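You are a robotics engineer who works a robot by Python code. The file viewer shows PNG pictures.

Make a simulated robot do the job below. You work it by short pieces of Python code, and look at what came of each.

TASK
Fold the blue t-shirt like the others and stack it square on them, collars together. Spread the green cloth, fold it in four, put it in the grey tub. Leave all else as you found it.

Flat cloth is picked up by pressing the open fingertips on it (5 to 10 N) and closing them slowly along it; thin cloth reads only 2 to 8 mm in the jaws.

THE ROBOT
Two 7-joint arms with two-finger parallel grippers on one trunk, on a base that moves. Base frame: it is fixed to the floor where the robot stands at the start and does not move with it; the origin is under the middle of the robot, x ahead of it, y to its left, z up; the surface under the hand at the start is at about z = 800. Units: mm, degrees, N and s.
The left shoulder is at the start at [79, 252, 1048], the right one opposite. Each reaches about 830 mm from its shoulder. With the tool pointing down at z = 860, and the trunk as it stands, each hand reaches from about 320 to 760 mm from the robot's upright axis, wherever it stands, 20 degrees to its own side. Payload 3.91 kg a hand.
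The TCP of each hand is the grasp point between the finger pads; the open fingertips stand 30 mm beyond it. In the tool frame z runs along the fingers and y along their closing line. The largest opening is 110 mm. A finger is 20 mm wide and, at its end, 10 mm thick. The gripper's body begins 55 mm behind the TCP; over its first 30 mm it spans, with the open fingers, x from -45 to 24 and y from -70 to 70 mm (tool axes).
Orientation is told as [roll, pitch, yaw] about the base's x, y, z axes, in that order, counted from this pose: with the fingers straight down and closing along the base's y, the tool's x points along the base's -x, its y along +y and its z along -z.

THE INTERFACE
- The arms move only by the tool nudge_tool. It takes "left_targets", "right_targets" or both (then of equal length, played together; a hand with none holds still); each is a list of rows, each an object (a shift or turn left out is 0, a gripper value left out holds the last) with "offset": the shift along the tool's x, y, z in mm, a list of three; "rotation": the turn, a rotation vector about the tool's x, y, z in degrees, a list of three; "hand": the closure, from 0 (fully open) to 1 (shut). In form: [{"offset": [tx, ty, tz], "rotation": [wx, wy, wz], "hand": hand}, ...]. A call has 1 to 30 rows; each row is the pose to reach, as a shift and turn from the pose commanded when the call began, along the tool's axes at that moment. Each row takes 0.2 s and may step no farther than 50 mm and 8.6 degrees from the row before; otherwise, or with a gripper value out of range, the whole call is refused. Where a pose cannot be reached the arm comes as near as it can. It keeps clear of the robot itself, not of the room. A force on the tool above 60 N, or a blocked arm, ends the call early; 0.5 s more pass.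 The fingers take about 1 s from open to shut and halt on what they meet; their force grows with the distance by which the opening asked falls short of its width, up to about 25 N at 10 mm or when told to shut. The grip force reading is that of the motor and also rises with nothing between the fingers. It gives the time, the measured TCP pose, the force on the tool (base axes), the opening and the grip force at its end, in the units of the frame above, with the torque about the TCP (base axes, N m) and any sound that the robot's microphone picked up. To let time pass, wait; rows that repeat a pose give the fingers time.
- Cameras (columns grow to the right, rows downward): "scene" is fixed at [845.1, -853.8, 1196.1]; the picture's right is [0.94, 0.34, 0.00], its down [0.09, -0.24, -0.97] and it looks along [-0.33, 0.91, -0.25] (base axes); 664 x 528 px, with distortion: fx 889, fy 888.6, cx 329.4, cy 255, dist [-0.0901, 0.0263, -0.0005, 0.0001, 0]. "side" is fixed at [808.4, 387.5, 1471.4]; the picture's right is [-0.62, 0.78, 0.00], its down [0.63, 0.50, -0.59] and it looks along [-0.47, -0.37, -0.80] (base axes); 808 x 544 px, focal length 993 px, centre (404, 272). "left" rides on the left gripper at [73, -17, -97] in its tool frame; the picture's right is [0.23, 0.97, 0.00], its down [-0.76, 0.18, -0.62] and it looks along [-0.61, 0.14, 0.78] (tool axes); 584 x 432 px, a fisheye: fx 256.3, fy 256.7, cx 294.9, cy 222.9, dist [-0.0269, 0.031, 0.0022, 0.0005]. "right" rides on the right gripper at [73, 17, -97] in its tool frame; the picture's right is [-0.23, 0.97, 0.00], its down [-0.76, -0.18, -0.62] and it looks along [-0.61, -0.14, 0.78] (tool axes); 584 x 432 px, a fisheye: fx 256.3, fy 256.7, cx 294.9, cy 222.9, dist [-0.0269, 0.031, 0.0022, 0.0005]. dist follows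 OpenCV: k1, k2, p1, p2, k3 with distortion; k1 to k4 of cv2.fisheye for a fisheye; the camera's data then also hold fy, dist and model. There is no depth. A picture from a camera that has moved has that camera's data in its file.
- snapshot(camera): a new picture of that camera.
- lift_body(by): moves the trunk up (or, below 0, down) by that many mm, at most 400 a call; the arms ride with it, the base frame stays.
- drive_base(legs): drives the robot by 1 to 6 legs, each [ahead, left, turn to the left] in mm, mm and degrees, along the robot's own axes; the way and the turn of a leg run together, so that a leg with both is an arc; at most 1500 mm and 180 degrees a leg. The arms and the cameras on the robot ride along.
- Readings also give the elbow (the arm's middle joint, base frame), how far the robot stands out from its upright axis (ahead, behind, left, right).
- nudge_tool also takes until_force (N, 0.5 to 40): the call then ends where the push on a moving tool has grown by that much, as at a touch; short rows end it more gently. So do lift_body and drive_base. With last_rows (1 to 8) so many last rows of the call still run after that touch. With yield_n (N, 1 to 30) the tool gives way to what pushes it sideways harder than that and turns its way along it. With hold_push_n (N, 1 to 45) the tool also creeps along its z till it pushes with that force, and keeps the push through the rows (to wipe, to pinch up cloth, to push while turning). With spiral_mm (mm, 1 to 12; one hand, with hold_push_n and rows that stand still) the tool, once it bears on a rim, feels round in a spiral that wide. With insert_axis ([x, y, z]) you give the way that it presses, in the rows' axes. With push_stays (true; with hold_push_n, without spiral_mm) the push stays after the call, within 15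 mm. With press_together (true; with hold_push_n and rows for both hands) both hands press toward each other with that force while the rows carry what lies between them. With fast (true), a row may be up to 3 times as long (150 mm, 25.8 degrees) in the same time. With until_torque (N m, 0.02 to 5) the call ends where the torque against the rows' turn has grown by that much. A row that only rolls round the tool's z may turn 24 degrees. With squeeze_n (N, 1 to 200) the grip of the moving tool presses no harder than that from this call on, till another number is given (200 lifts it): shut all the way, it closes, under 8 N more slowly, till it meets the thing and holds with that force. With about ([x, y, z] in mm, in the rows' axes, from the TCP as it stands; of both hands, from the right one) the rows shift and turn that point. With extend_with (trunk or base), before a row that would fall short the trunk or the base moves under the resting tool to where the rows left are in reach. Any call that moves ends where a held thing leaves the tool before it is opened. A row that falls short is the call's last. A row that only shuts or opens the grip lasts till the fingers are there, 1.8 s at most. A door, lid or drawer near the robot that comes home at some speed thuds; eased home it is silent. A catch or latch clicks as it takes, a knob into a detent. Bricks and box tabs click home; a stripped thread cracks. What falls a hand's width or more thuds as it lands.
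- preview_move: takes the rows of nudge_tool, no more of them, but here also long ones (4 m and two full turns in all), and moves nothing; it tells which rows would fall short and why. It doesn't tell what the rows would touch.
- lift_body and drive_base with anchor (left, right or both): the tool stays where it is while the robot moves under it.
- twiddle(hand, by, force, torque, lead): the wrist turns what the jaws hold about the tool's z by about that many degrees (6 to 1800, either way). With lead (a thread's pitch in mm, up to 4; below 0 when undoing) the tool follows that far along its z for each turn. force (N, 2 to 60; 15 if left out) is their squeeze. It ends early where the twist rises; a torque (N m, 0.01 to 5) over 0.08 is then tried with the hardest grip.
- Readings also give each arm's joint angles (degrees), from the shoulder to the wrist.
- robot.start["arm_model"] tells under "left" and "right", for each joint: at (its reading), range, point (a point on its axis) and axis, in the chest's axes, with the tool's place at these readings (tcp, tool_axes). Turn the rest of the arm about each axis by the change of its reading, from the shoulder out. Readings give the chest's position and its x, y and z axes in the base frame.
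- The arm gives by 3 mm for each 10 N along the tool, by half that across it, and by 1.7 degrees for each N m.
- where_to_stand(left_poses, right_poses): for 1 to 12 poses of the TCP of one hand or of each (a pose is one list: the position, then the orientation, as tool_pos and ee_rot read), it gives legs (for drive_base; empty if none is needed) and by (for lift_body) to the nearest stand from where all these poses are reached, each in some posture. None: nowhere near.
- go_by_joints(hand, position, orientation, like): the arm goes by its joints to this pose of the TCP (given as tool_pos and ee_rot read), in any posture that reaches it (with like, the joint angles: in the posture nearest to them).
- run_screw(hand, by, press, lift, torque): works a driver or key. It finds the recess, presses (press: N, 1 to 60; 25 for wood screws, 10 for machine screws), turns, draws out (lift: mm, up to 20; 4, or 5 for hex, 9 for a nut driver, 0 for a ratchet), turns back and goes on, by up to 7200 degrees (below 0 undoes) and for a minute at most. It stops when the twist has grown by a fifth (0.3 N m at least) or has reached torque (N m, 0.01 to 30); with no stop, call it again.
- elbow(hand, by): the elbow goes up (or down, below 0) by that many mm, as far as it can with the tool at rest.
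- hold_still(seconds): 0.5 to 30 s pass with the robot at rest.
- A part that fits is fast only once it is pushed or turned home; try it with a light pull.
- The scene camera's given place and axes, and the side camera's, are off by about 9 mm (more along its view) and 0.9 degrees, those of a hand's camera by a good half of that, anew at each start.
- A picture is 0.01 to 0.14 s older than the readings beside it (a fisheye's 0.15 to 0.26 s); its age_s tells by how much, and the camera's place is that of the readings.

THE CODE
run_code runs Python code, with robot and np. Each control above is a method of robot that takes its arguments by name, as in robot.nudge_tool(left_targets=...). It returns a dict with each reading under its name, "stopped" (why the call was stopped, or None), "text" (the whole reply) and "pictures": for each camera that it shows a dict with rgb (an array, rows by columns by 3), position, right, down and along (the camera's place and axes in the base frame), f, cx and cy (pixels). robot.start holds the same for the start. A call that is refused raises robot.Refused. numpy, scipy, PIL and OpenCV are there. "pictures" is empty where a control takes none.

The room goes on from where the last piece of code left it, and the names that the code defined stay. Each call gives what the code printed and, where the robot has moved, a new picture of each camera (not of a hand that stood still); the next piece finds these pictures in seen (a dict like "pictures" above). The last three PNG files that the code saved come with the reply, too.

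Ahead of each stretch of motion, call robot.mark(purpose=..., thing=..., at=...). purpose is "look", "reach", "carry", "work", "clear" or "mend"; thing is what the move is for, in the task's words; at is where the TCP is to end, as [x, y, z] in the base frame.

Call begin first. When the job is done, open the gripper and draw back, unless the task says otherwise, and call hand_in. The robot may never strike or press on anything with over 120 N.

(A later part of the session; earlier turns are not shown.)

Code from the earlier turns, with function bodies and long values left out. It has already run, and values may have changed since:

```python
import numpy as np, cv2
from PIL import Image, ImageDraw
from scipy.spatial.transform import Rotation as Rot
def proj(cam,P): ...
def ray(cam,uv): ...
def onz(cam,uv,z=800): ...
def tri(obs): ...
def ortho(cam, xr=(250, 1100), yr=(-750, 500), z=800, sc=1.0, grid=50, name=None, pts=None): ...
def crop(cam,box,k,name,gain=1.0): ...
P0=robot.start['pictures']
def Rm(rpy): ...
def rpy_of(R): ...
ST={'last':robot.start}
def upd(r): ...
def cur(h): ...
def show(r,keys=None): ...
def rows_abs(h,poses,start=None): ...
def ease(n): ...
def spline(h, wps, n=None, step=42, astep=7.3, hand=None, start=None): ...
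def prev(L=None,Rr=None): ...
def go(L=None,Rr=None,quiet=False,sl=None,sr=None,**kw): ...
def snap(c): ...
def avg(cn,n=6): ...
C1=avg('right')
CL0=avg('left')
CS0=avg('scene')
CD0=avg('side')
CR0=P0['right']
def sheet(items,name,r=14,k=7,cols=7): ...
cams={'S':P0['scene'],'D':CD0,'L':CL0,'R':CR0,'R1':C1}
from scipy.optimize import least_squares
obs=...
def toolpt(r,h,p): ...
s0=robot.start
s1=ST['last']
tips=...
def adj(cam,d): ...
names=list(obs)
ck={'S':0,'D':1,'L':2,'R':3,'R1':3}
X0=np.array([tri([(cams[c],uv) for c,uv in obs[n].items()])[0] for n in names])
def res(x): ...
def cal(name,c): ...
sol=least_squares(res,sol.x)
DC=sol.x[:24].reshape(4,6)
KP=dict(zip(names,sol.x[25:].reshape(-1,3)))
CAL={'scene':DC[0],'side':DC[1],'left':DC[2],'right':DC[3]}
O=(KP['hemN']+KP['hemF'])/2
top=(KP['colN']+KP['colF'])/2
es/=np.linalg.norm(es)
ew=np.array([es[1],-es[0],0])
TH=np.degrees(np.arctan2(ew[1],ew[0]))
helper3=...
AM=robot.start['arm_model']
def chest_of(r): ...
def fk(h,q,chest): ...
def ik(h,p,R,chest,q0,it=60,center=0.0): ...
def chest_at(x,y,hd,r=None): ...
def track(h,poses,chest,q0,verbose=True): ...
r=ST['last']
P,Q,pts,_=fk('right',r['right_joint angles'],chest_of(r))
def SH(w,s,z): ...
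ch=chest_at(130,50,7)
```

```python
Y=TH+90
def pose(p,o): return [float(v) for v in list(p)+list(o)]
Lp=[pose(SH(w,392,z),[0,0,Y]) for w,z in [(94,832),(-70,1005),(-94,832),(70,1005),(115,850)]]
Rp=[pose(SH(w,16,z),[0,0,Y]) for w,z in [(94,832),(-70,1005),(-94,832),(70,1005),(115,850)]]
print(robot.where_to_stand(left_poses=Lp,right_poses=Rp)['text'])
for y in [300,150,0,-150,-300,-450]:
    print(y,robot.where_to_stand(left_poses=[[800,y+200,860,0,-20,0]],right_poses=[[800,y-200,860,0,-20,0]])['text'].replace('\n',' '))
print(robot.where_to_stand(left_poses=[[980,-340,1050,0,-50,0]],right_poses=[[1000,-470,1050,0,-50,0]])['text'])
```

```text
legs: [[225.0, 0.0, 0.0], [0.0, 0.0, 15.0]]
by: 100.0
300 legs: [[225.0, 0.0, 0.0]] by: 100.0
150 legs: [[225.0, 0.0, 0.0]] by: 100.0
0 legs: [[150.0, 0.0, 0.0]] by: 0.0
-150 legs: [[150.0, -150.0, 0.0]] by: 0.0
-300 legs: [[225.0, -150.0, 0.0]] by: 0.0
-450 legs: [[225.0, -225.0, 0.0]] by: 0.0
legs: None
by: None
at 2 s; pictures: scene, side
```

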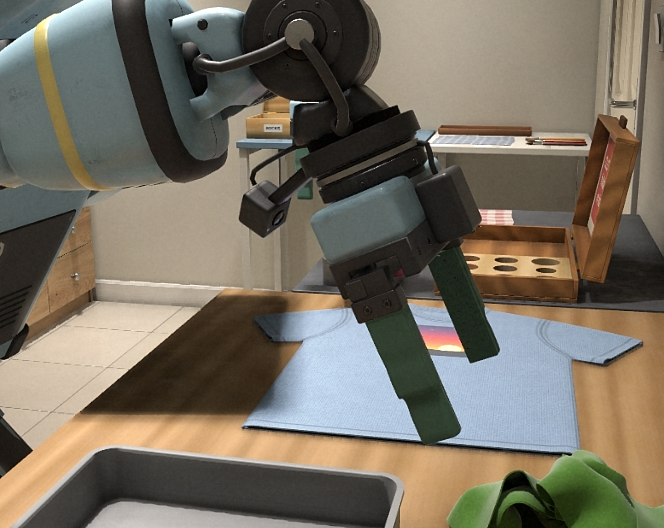

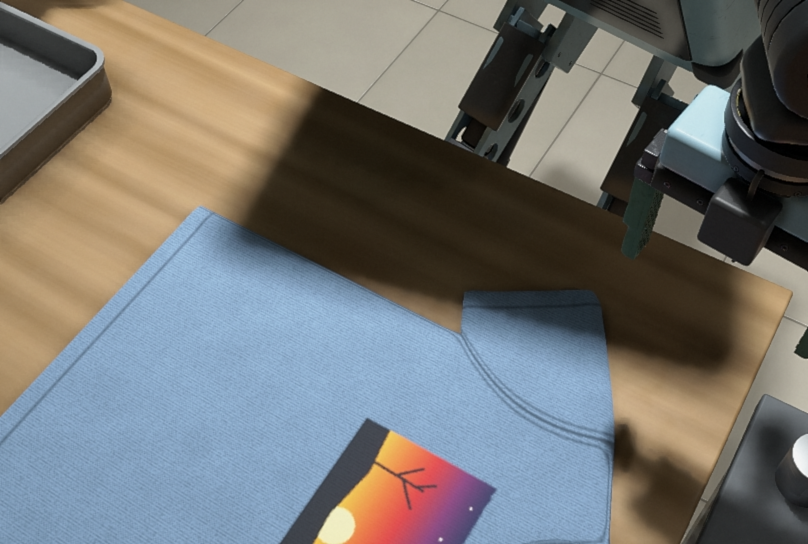

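```python
robot.mark(purpose='reach',thing='blue t-shirt',at=[float(v) for v in SH(94,392,834)])
r=upd(robot.drive_base(legs=[[130,35,7.3]])); show(r); print(r['text'])
C2=avg('right'); CL2=avg('left')
ortho(cal('right',C2),xr=(650,1100),yr=(-600,50),z=815,sc=2,name='o.png')
```

```text
t 4.0 stopped: None
  left [492.3, 413.8, 996.7] [0.2, -0.4, 7.3] F [0.1, -0.1, -0.1] open 110.1 gf 0.1 J [152.8, 68.0, -98.1, 121.8, -70.6, 100.6, -125.2] el [268.1, 615.0, 1120.0]
  right [916.4, -228.4, 1009.6] [0.1, -25.1, 7.2] F [0.3, -0.1, -0.2] open 110.1 gf 0.0 J [133.8, 32.1, -84.5, 44.0, 83.1, -79.8, 12.0] el [545.1, -310.1, 1107.1]
  base [125.5, 43.1, 7.2] chest [188.0, 51.6, 1059.3] trunk [-310.0, 204.0] out [770.0, 310.0, 620.0, 470.0]
time_s: 4.0
left_tool_pos: [492.3, 413.8, 996.7]
left_ee_rot: [0.2, -0.4, 7.3]
left_ft_force: [0.1, -0.1, -0.1]
left_wrist_torque: [0.01, 0.02, 0.0]
left_opening: 110.1
left_grip_force: 0.1
left_joint angles: [152.8, 68.0, -98.1, 121.8, -70.6, 100.6, -125.2]
left_elbow: [268.1, 615.0, 1120.0]
right_tool_pos: [916.4, -228.4, 1009.6]
right_ee_rot: [0.1, -25.1, 7.2]
right_ft_force: [0.3, -0.1, -0.2]
right_wrist_torque: [-0.02, 0.03, 0.02]
right_opening: 110.1
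right_grip_force: 0.0
right_joint angles: [133.8, 32.1, -84.5, 44.0, 83.1, -79.8, 12.0]
right_elbow: [545.1, -310.1, 1107.1]
trunk travel left (down, up): [-310.0, 204.0]
robot x, y, heading: [125.5, 43.1, 7.2]
stands out: [770.0, 310.0, 620.0, 470.0]
chest position: [188.0, 51.6, 1059.3]
chest axes: [[0.831, 0.1064, -0.546], [-0.1271, 0.9919, -0.0001], [0.5416, 0.0695, 0.8378]]
at 4 s; pictures: scene, right, left, side, o.png
```

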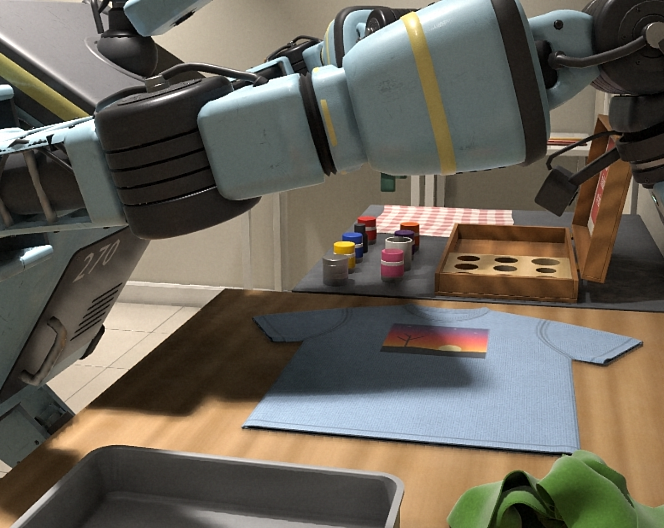

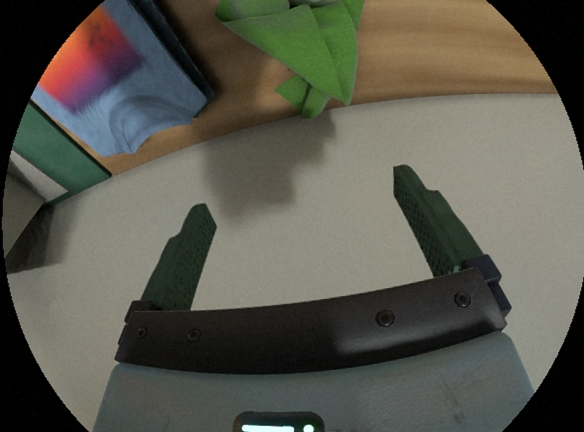

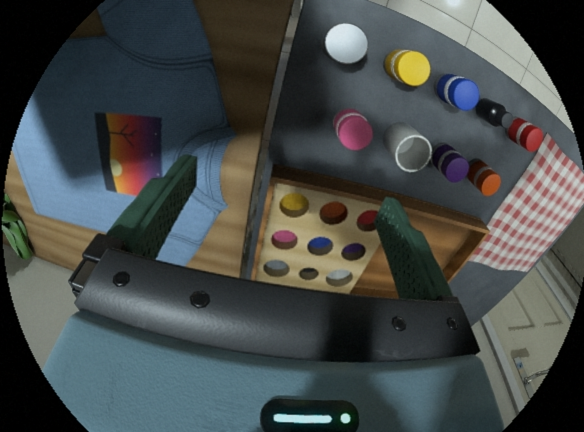

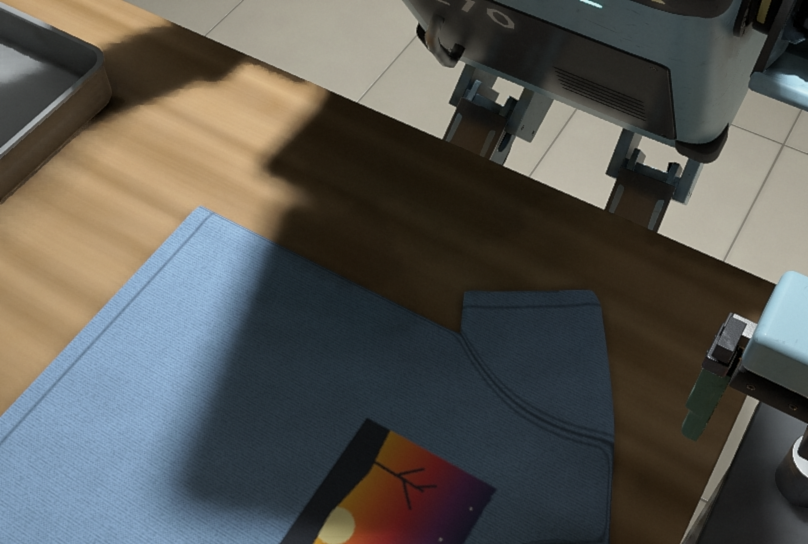

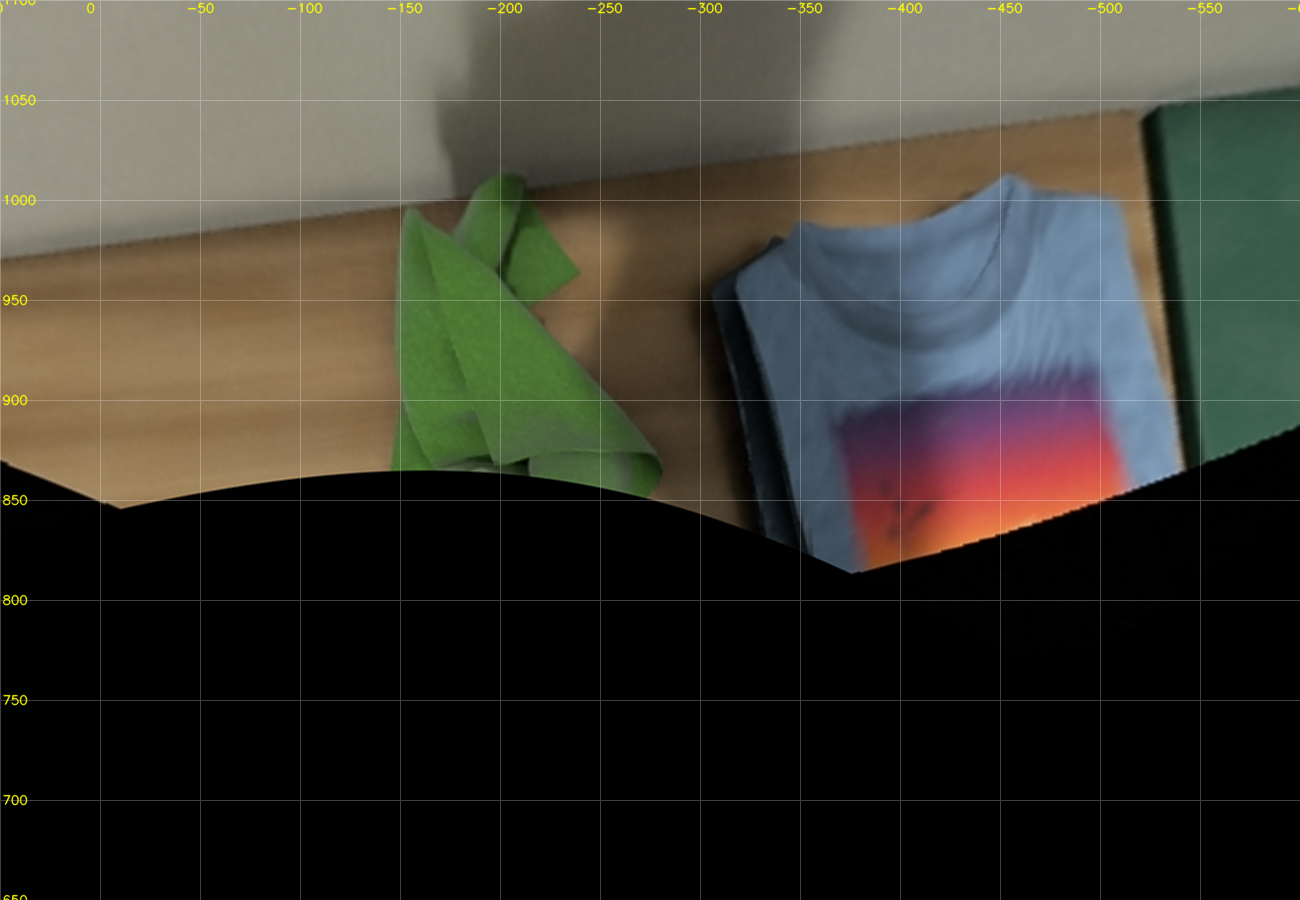

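```python
c1=cal('right',C1); c2=cal('right',C2)
def viaortho(c,x,y,z,raw=None):
    return proj(raw if raw is not None else c,np.array([x,y,z],float))
pairs={'colL':((1001,-345),(989,-351)),'colR':((1025,-448),(1013,-454)),'shL':((977,-310),(957,-317)),'shR':((1017,-497),(1000,-510)),'prTL':((907,-353),(890,-367)),'prTR':((933,-486),(917,-499)),'neck':((940,-403),(925,-410))}
SP={}
for k,(a,b) in pairs.items():
    P,e=tri([(c1,viaortho(c1,*a,828,raw=C1)),(c2,viaortho(c2,*b,815))]); SP[k]=P; print(k,P.round(1),np.round(e,1))
for k,a in {'fL':(777,-358),'fR':(818,-536),'fM':(781,-430)}.items():
    print(k,[onz(c1,viaortho(c1,*a,828,raw=C1),z).round(1) for z in (825,832)])
W0=94
pl=SH(W0,392,848); pr=SH(W0,17,848)
HO=1-58/110
n=17
L=spline('left',[(SH(20,400,950),[0,0,60]),(SH(W0,392,880),[0,0,Y-3]),(pl,[0,0,Y])],n=n,hand=HO)
Rr=spline('right',[(SH(130,-30,970),[0,-10,55]),(SH(W0,15,885),[0,0,Y-3]),(pr,[0,0,Y])],n=n,hand=HO)
def chk(path,h):
    p,R=cur(h); m=0;a=0
    for q in path:
        Q=np.asarray(q[1]); Q=Rm(Q) if Q.shape==(3,) else Q
        m=max(m,np.linalg.norm(np.asarray(q[0])-p)); a=max(a,np.degrees(Rot.from_matrix(R.T@Q).magnitude())); p,R=np.asarray(q[0]),Q
    print(h,'rows',len(path),'max step',round(m,1),round(a,1))
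chk(L,'left');chk(Rr,'right'); prev(L,Rr);
```

```text
colL [ 978.4 -344.7  832.4] [2.4 2.4]
colR [1003.2 -443.7  830.5] [3.1 3.1]
shL [ 945.2 -311.5  839. ] [3.5 3.5]
shR [ 983.9 -486.8  838.6] [2.5 2.5]
prTL [ 881.7 -353.5  840.6] [0.8 0.8]
prTR [ 908.6 -478.1  837. ] [2.2 2.2]
neck [ 918.3 -399.8  833.5] [3. 3.]
fL [array([ 770.3, -359.2,  825. ]), array([ 766.4, -359. ,  832. ])]
fR [array([ 811.6, -537.3,  825. ]), array([ 806.5, -532. ,  832. ])]
fM [array([ 774.4, -431.3,  825. ]), array([ 770.5, -429. ,  832. ])]
left rows 17 max step 22.0 5.9
right rows 17 max step 28.3 6.2
every row is in reach
at 4 s; pictures: scene, side
```

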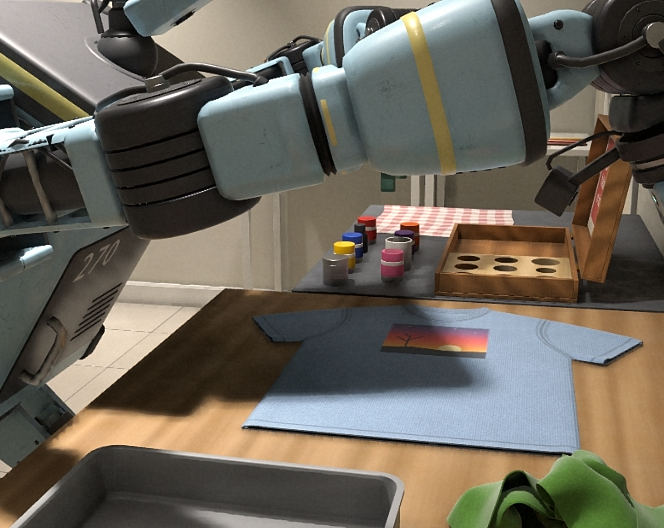

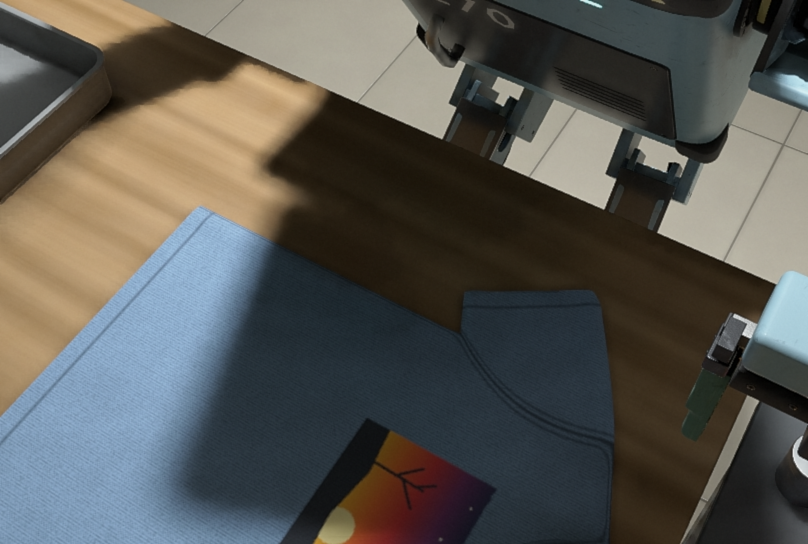

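```python
W0=92
pl=SH(W0,394,844); pr=SH(W0,17,844)
n=15
L=spline('left',[(SH(20,400,950),[0,0,60]),(SH(W0,394,878),[0,0,Y-3]),(pl,[0,0,Y])],n=n,hand=HO)
Rr=spline('right',[(SH(130,-30,970),[0,-10,55]),(SH(W0,15,882),[0,0,Y-3]),(pr,[0,0,Y])],n=n,hand=HO)
chk(L,'left');chk(Rr,'right')
robot.mark(purpose='reach',thing='blue t-shirt',at=[float(v) for v in pl])
r=go(L,Rr)
```

```text
left rows 15 max step 25.1 6.8
right rows 15 max step 31.8 7.1
t 7.4 stopped: None
  left [690.8, 318.6, 844.2] [-0.1, 0.0, 97.4] F [-0.3, 0.0, -0.1] open 58.2 gf 0.0 J [134.7, 32.1, -110.7, 83.3, -78.3, 76.9, -41.9] el [444.1, 492.8, 1097.0]
  right [738.1, -55.0, 844.4] [-0.1, 0.0, 97.4] F [0.1, 0.0, 0.2] open 57.6 gf 0.0 J [121.0, 31.0, -89.0, 82.5, 88.1, -89.6, -38.6] el [553.1, -302.1, 1036.8]
  base [125.9, 43.2, 7.2] chest [187.7, 51.5, 1058.8] trunk [-310.0, 204.0] out [650.0, 310.0, 480.0, 470.0]
at 7 s; pictures: scene, right, left, side
```

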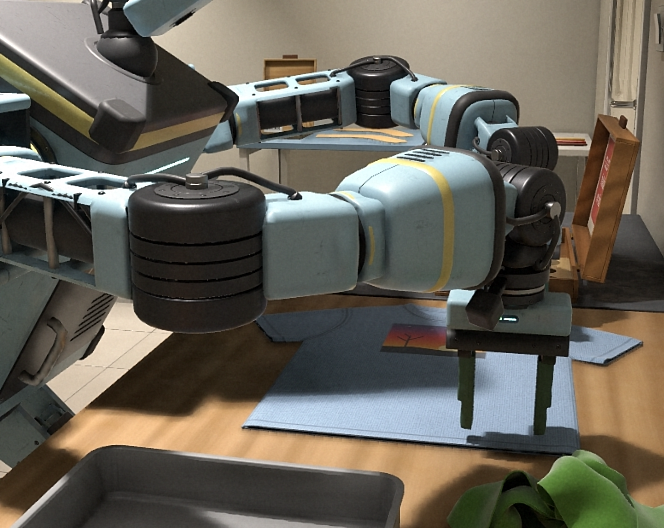

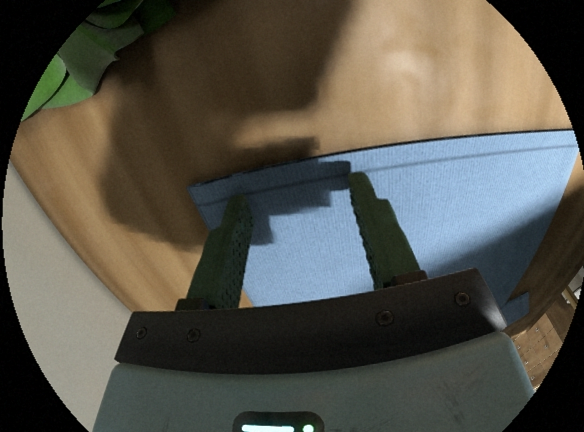

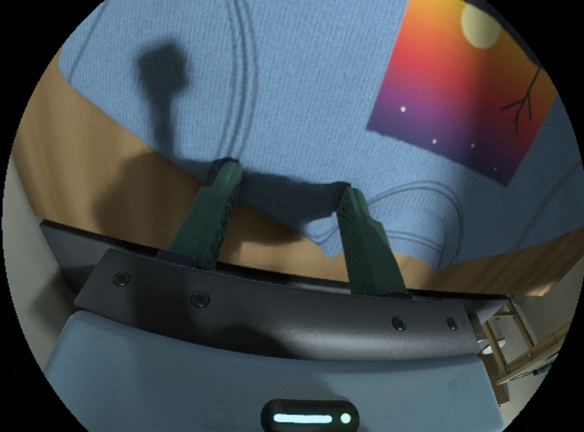

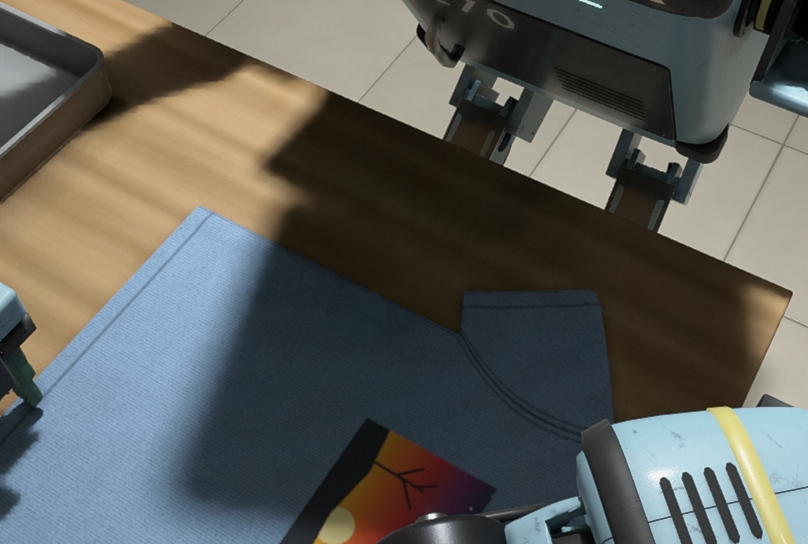

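```python
helper4=r'''
def ortho_f(cam,O,ang,ur,vr,z=804,sc=2.0,grid=25,pts=None,gain=1.0,name=None):
    # frame at O turned by ang; picture: up=+u, left=+v
    eu=np.array([np.cos(np.radians(ang)),np.sin(np.radians(ang)),0]); ev=np.array([-eu[1],eu[0],0])
    us=np.arange(ur[1],ur[0],-1/sc); vs=np.arange(vr[1],vr[0],-1/sc)
    U,V=np.meshgrid(us,vs,indexing='ij')
    P=np.array([O[0],O[1],z])+U[...,None]*eu+V[...,None]*ev
    uv=proj(cam,P).astype(np.float32)
    im=cv2.remap(np.ascontiguousarray(cam['rgb']),uv[...,0],uv[...,1],cv2.INTER_CUBIC)
    im=(255*np.clip(im/255.,0,1)**(1/gain)).astype(np.uint8)
    ov=im.copy()
    for x in range(int(np.ceil(ur[0]/grid)*grid),int(ur[1])+1,grid):
        r=int(round((ur[1]-x)*sc)); cv2.line(ov,(0,r),(im.shape[1],r),(255,255,255),1)
    for y in range(int(np.ceil(vr[0]/grid)*grid),int(vr[1])+1,grid):
        c=int(round((vr[1]-y)*sc)); cv2.line(ov,(c,0),(c,im.shape[0]),(255,255,255),1)
    im=cv2.addWeighted(im,0.8,ov,0.2,0)
    st=grid if grid*sc>=45 else 2*grid
    for x in range(int(np.ceil(ur[0]/st)*st),int(ur[1])+1,st):
        r=int(round((ur[1]-x)*sc)); cv2.putText(im,str(x),(2,r+4),0,0.42,(255,255,0),1,cv2.LINE_AA)
    for y in range(int(np.ceil(vr[0]/st)*st),int(vr[1])+1,st):
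        c=int(round((vr[1]-y)*sc)); cv2.putText(im,str(y),(c-14,12),0,0.42,(255,255,0),1,cv2.LINE_AA)
    for p in (pts or []):
        d=np.asarray(p)[:2]-np.asarray(O)[:2]
        cv2.circle(im,(int(round((vr[1]-d@ev[:2])*sc)),int(round((ur[1]-d@eu[:2])*sc))),3,(255,0,0),-1,cv2.LINE_AA)
    if name: Image.fromarray(im).save(name)
    return im
def tips_of(h,r=None):
    r=r or ST['last']; o=r[h+'_opening']/2
    return [toolpt(r,h,[a,sg*b,30]) for a in (-10,10) for sg in (-1,1) for b in (o,o+10)]
def cs(n): return cal(n,snap(n))
'''
open('helper4.py','w').write(helper4); exec(helper4)
a=ortho_f(cs('left'),O,TH,(-80,280),(260,480),z=805,sc=2.5,pts=tips_of('left'),gain=1.5)
b=ortho_f(cs('right'),O,TH,(-80,280),(-60,160),z=805,sc=2.5,pts=tips_of('right'),gain=1.5)
Image.fromarray(np.hstack([a,b])).save('o.png')
```

```text
at 7 s; pictures: o.png
```

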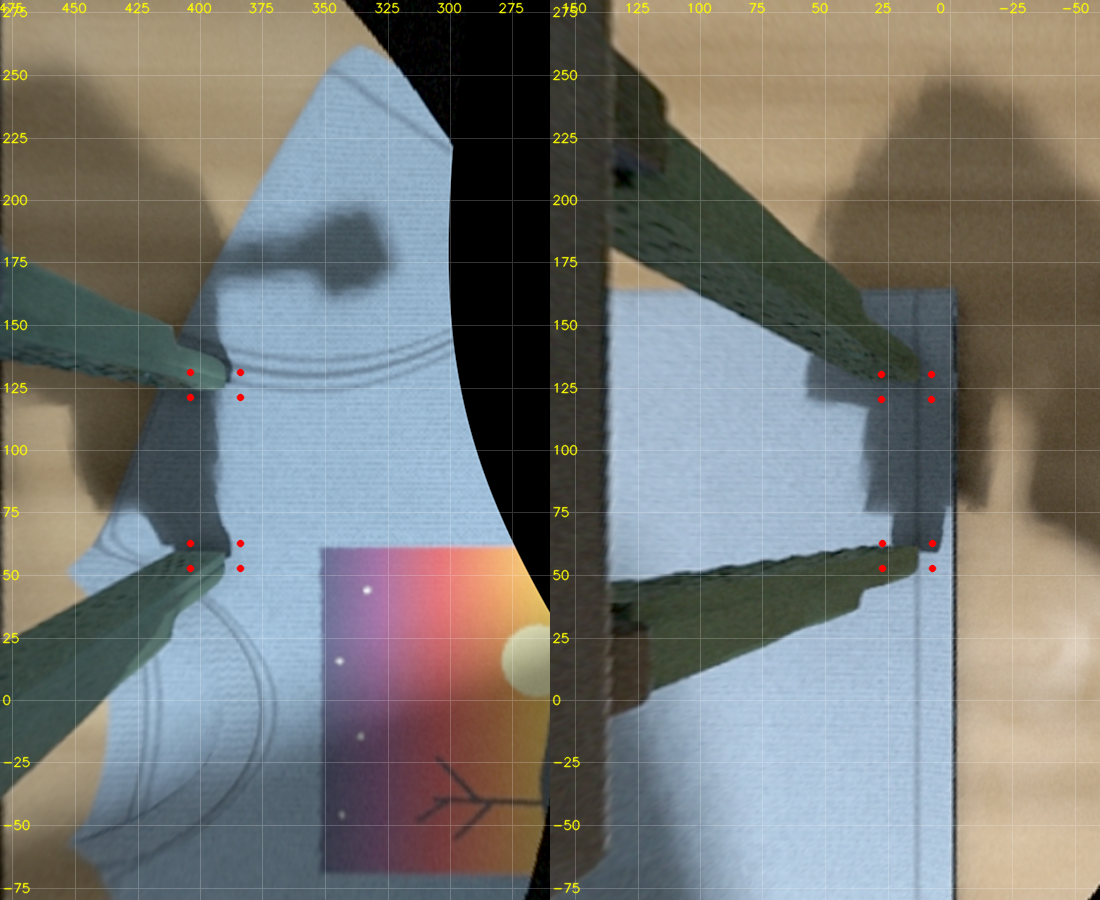

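```python
robot.mark(purpose='reach',thing='blue t-shirt',at=[float(v) for v in SH(89,394,833)])
L=[(SH(89,394,840),[0,0,Y],HO)]*6
Rr=[(SH(89,14,840),[0,0,Y],HO)]*6
r=go(L,Rr,hold_push_n=7); print(r['text'][-600:])
def pinch_rows(h0,n=10,extra=2):
    return [{'hand':float(h0+(1-h0)*(i+1)/n)} for i in range(n)]+[{'hand':1.0}]*extra
if min(r['left_ft_force'][2],r['right_ft_force'][2])>3.5 or True:
    print(r['left_ft_force'],r['right_ft_force'])
```

```text
t 8.9 stopped: None
  left [687.8, 318.6, 833.9] [-0.4, 0.1, 97.3] F [0.4, 0.6, 6.6] open 58.2 gf 0.1 J [133.8, 32.5, -111.0, 84.1, -79.4, 75.8, -41.3] el [442.8, 495.0, 1092.0]
  right [736.3, -59.0, 828.2] [-0.3, 0.0, 97.4] F [0.1, -0.6, 9.2] open 57.6 gf 0.2 J [119.3, 31.7, -89.3, 83.2, 86.7, -88.1, -38.5] el [551.9, -306.2, 1028.1]
  base [125.9, 43.2, 7.2] chest [187.0, 51.5, 1059.0] trunk [-310.0, 204.0] out [650.0, 320.0, 490.0, 470.0]
ean force: [0.24, -0.13, 2.24]
right_wrist_torque: [-0.08, 0.04, 0.02]
right_opening: 57.6
right_grip_force: 0.2
right_joint angles: [119.3, 31.7, -89.3, 83.2, 86.7, -88.1, -38.5]
right_elbow: [551.9, -306.2, 1028.1]
left joints allow a turn about the tool's z of: [130.0, -220.0]
right joints allow a turn about the tool's z of: [210.0, -130.0]
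trunk travel left (down, up): [-310.0, 204.0]
robot x, y, heading: [125.9, 43.2, 7.2]
stands out: [650.0, 320.0, 490.0, 470.0]
chest position: [187.0, 51.5, 1059.0]
chest axes: [[0.8315, 0.1066, -0.5452], [-0.1272, 0.9919, 0.0], [0.5408, 0.0694, 0.8383]]
[0.4, 0.6, 6.6] [0.1, -0.6, 9.2]
at 9 s; pictures: scene, right, left, side
```

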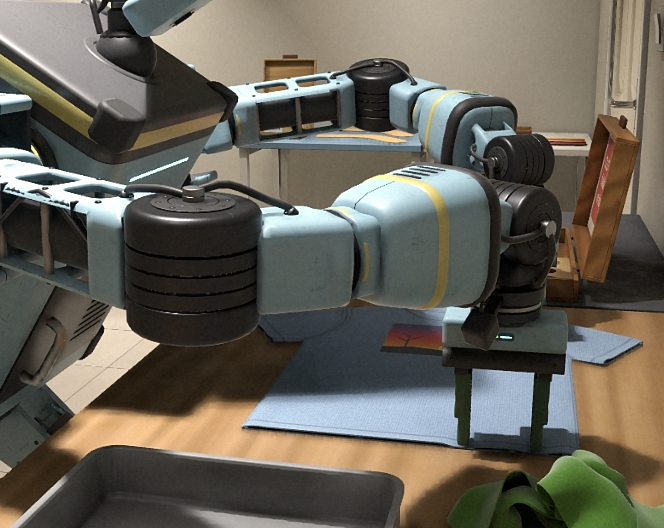

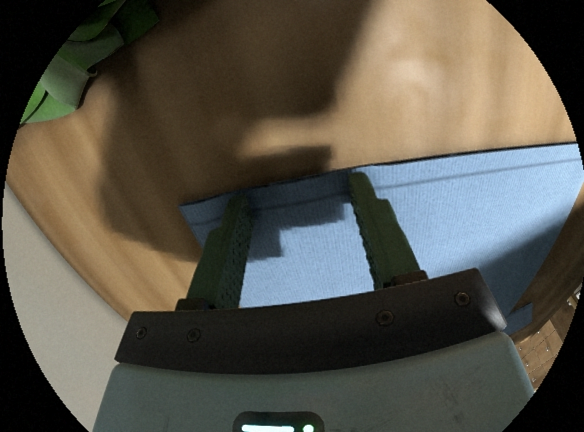

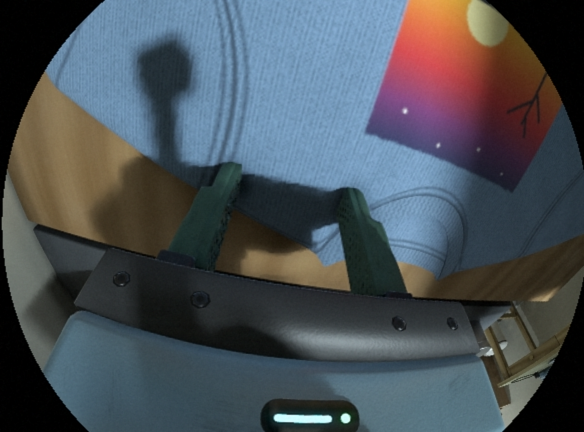

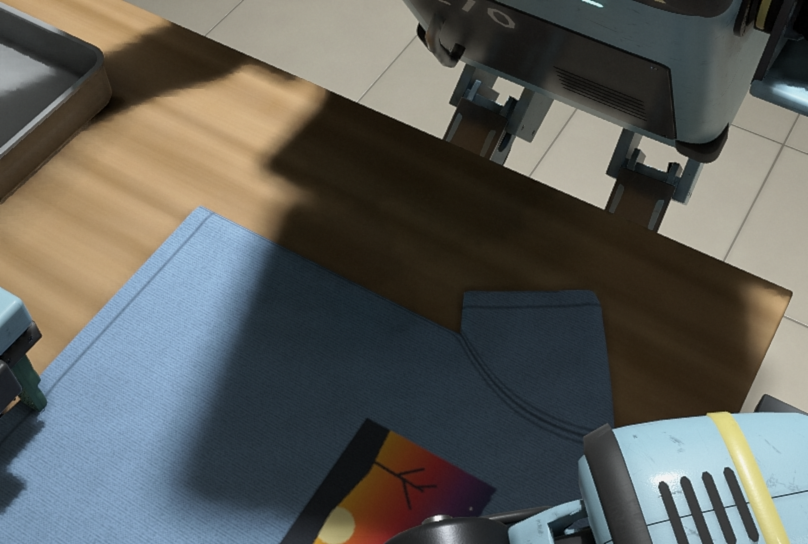

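```python
rows=pinch_rows(HO,10,1)
r=upd(robot.nudge_tool(left_targets=rows,right_targets=rows,hold_push_n=7)); show(r)
crop(snap('scene'),(420,360,620,480),6,'c1.png',1.4)
crop(snap('right'),(180,120,420,300),5,'c2.png',1.4)
```

```text
t 18.3 stopped: None
  left [687.2, 317.8, 834.1] [-0.3, 0.0, 97.5] F [0.0, 0.4, 7.2] open 4.2 gf 25.2 J [133.7, 32.4, -110.8, 84.2, -79.5, 75.9, -40.9] el [443.0, 493.9, 1091.9]
  right [736.4, -58.3, 828.3] [0.0, -0.2, 97.5] F [-0.3, -0.4, 7.1] open 7.5 gf 3.2 J [119.1, 31.5, -89.0, 82.7, 86.9, -88.4, -38.9] el [552.0, -305.0, 1028.4]
  base [125.9, 43.2, 7.2] chest [187.0, 51.4, 1058.9] trunk [-310.0, 204.0] out [650.0, 320.0, 490.0, 470.0]
at 18 s; pictures: scene, right, left, side, c1.png, c2.png
```

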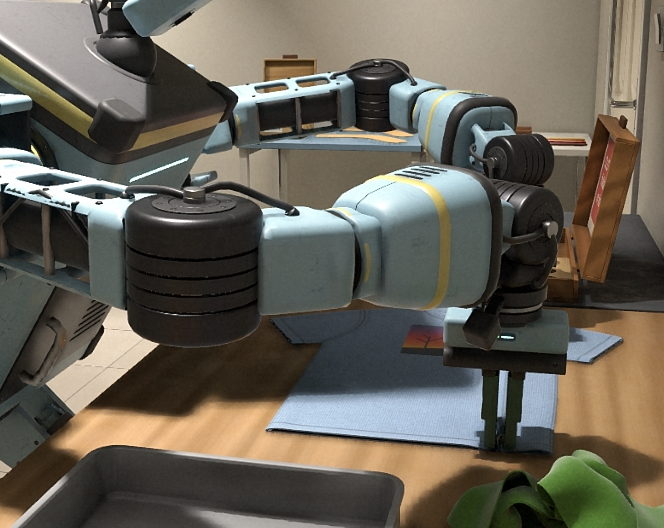

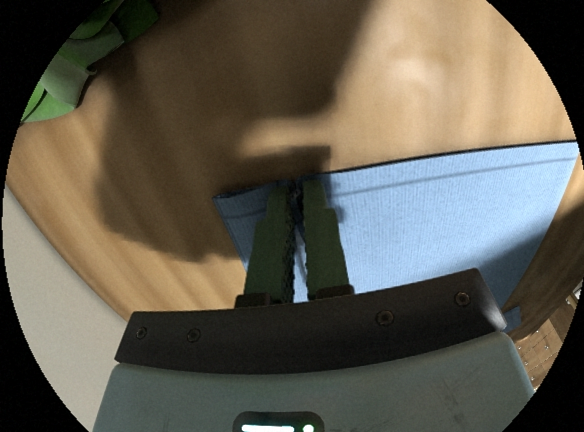

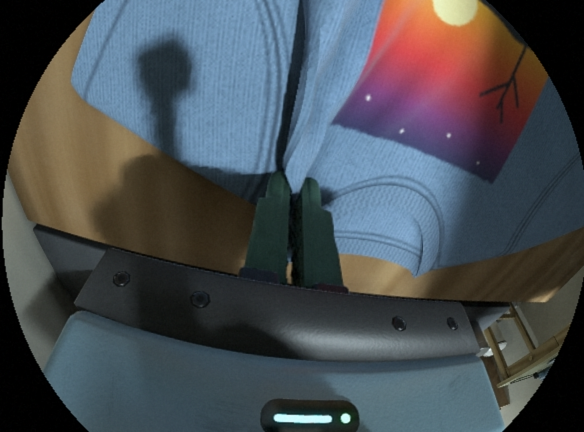

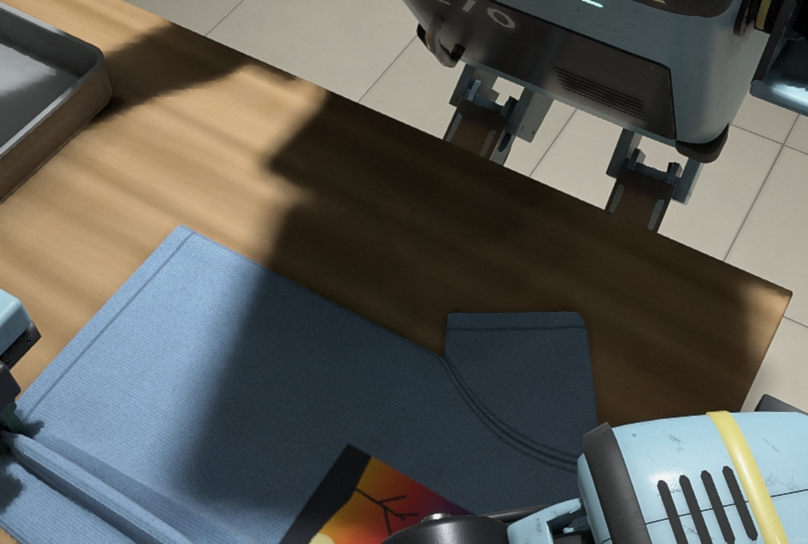

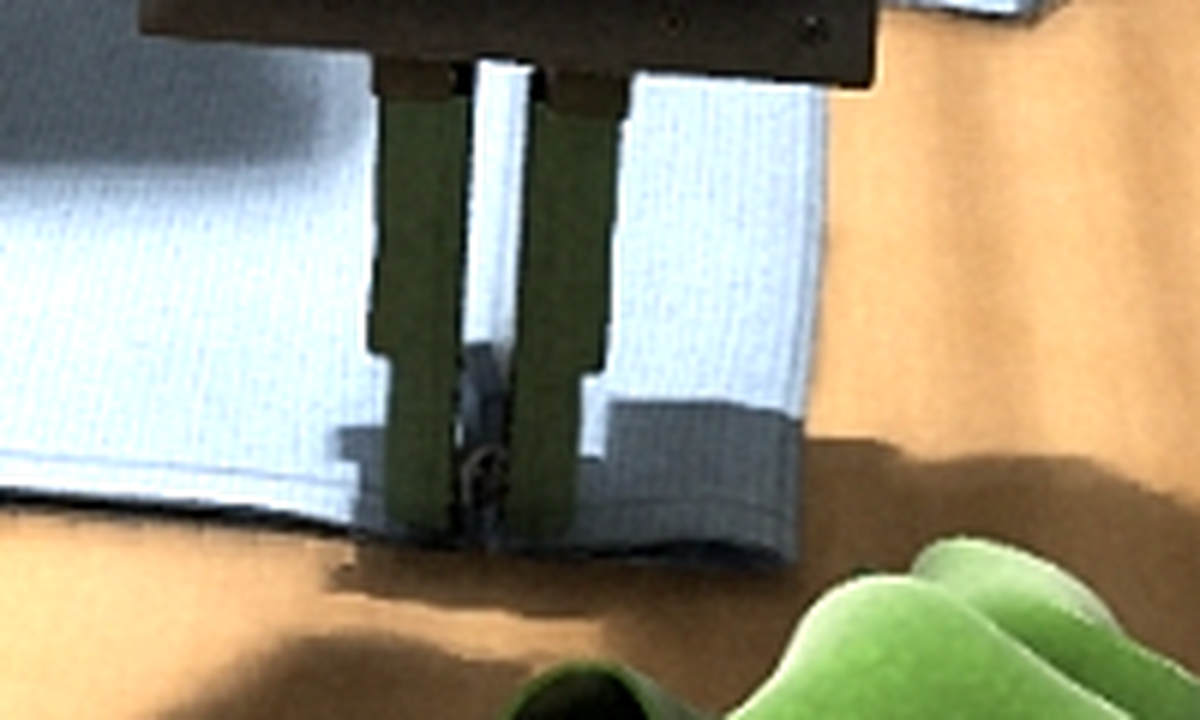

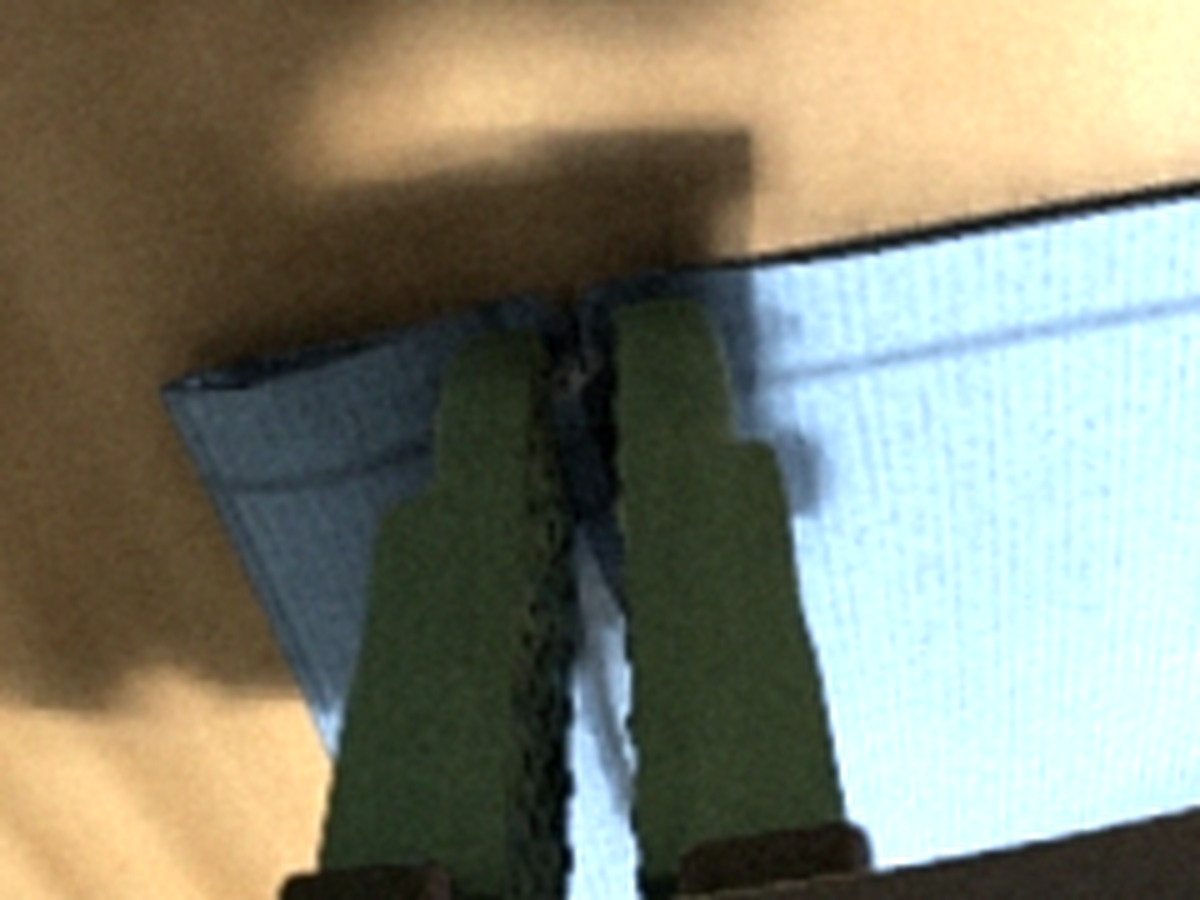

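```python
print(r['text'])
x=robot.snapshot(camera='right'); print(x.keys()); print(x['text'])
```

```text
time_s: 18.3
left_tool_pos: [687.2, 317.8, 834.1]
left_ee_rot: [-0.3, 0.0, 97.5]
left_ft_force: [0.0, 0.4, 7.2]
left_mean force: [0.02, 0.15, 7.1]
left_wrist_torque: [0.0, 0.02, -0.01]
left_opening: 4.2
left_grip_force: 25.2
left_joint angles: [133.7, 32.4, -110.8, 84.2, -79.5, 75.9, -40.9]
left_elbow: [443.0, 493.9, 1091.9]
right_tool_pos: [736.4, -58.3, 828.3]
right_ee_rot: [0.0, -0.2, 97.5]
right_ft_force: [-0.3, -0.4, 7.1]
right_mean force: [-0.21, -0.23, 7.02]
right_wrist_torque: [-0.03, -0.02, 0.0]
right_opening: 7.5
right_grip_force: 3.2
right_joint angles: [119.1, 31.5, -89.0, 82.7, 86.9, -88.4, -38.9]
right_elbow: [552.0, -305.0, 1028.4]
left joints allow a turn about the tool's z of: [130.0, -220.0]
right joints allow a turn about the tool's z of: [210.0, -130.0]
trunk travel left (down, up): [-310.0, 204.0]
robot x, y, heading: [125.9, 43.2, 7.2]
stands out: [650.0, 320.0, 490.0, 470.0]
chest position: [187.0, 51.4, 1058.9]
chest axes: [[0.8315, 0.1066, -0.5453], [-0.1272, 0.9919, 0.0], [0.5408, 0.0694, 0.8383]]
dict_keys(['stopped', 'text', 'taken', 'pictures'])
taken
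at 18 s; pictures: none, as the robot has not moved
```

```python
ZL,ZR=834.0,828.5
def tilt(t,yaw=None):
    # tool turned about the fold line; t>0: fingers point toward -w (the robot)
    return Rot.from_rotvec(np.radians(t)*es).as_matrix()@Rm([0,0,Y if yaw is None else yaw])
print(tilt(10)[:,2])
def tipto(w,s,h,z0,t=0):
    R=tilt(t); return (SH(w,s,z0-30+h)-30*R[:,2],R)
prof=[(89-8,28),(89-50,88),(89-110,143),(89-160,170)]
L=spline('left',[tipto(w,395.5,h,ZL) for w,h in prof],n=11,hand=1)
Rr=spline('right',[tipto(w,13,h,ZR) for w,h in prof],n=11,hand=1)
chk(L,'left');chk(Rr,'right')
robot.mark(purpose='work',thing='blue t-shirt',at=[float(v) for v in L[-1][0]])
r=go(L,Rr)
```

```text
[-0.17223611 -0.02210008 -0.98480775]
left rows 11 max step 25.4 0.2
right rows 11 max step 25.4 0.1
t 21.1 stopped: None
  left [530.3, 300.8, 1001.5] [0.5, -0.1, 97.1] F [0.2, -0.7, -0.3] open 4.2 gf 25.3 J [152.4, 47.6, -98.9, 116.8, -66.3, 93.1, -21.9] el [359.0, 554.9, 1164.9]
  right [577.5, -79.4, 995.1] [-0.1, 0.3, 96.9] F [0.0, 0.8, 0.0] open 3.9 gf 25.2 J [137.8, 44.0, -82.2, 117.2, 107.8, -101.2, -14.0] el [512.0, -373.1, 1117.9]
  base [125.9, 43.2, 7.2] chest [187.9, 51.3, 1059.2] trunk [-310.0, 204.0] out [490.0, 310.0, 550.0, 530.0]
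at 21 s; pictures: scene, right, left, side
```

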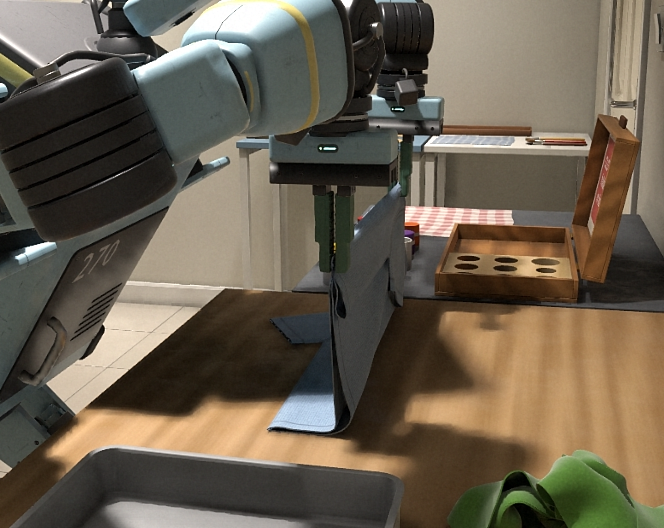

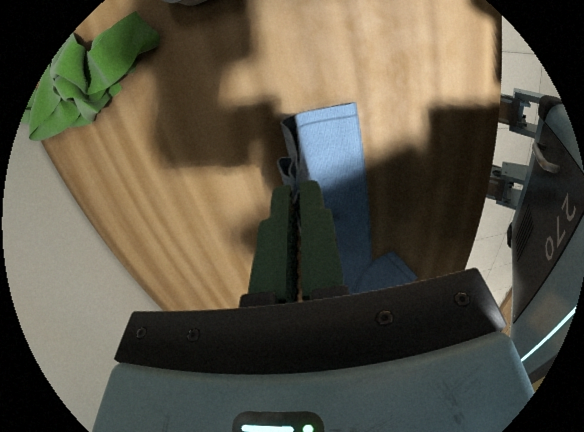

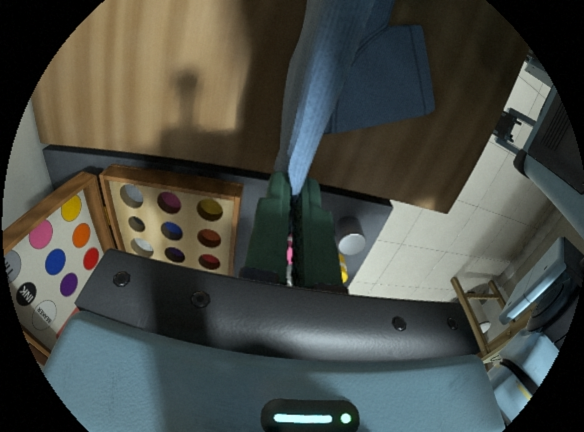

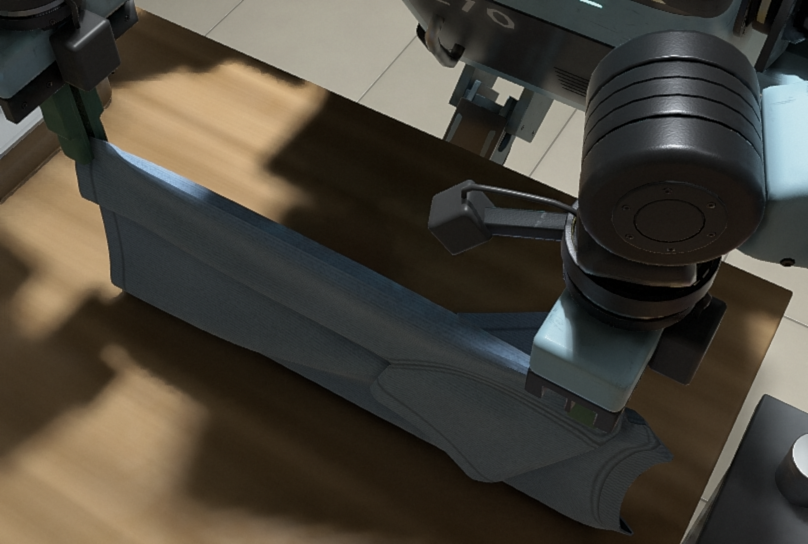

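```python
prof=[(-42,150,4),(30,83,13),(85,28,20),(106,9,22)]
L=spline('left',[tipto(w,395.5,h,ZL,t) for w,h,t in prof],n=15,hand=1)
Rr=spline('right',[tipto(w,13,h,ZR,t) for w,h,t in prof],n=15,hand=1)
chk(L,'left');chk(Rr,'right')
p=prev(L,Rr)
track('right',Rr[-3:],chest_of(ST['last']),ST['last']['right_joint angles'])
if 'every row' in p['text']:
    robot.mark(purpose='work',thing='blue t-shirt',at=[float(v) for v in L[-1][0]])
    r=go(L,Rr)
    crop(snap('scene'),(400,340,640,480),5,'c1.png',1.4)
```

```text
left rows 15 max step 18.2 1.7
right rows 15 max step 18.3 1.9
every row is in reach
right [747. -58. 850.] q [ 122.   19.  -92.   55.  103. -104.  -53.] err 0.0 0.0 elbow [ 568. -237. 1041.] wrist [ 813.  -50. 1028.]
right [758. -57. 841.] q [ 121.   16.  -93.   48.  102. -105.  -57.] err 0.1 0.0 elbow [ 570. -218. 1036.] wrist [ 827.  -48. 1018.]
right [764. -56. 835.] q [ 121.   14.  -93.   43.  102. -105.  -60.] err 0.0 0.0 elbow [ 570. -205. 1033.] wrist [ 835.  -47. 1012.]
t 26.1 stopped: None
  left [716.4, 323.1, 840.9] [21.8, 0.1, 97.0] F [0.3, -0.1, 0.6] open 4.2 gf 25.1 J [125.5, 15.8, -105.4, 44.2, -67.7, 101.0, -63.0] el [490.0, 408.0, 1056.0]
  right [763.7, -55.3, 835.2] [22.0, 0.1, 97.4] F [-0.5, 0.2, 1.7] open 3.9 gf 24.8 J [120.0, 13.7, -91.5, 42.7, 100.5, -105.6, -59.8] el [570.0, -204.0, 1031.1]
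  base [125.8, 43.2, 7.2] chest [187.4, 51.4, 1059.9] trunk [-310.0, 204.0] out [750.0, 310.0, 390.0, 370.0]
at 26 s; pictures: scene, right, left, side, c1.png
```

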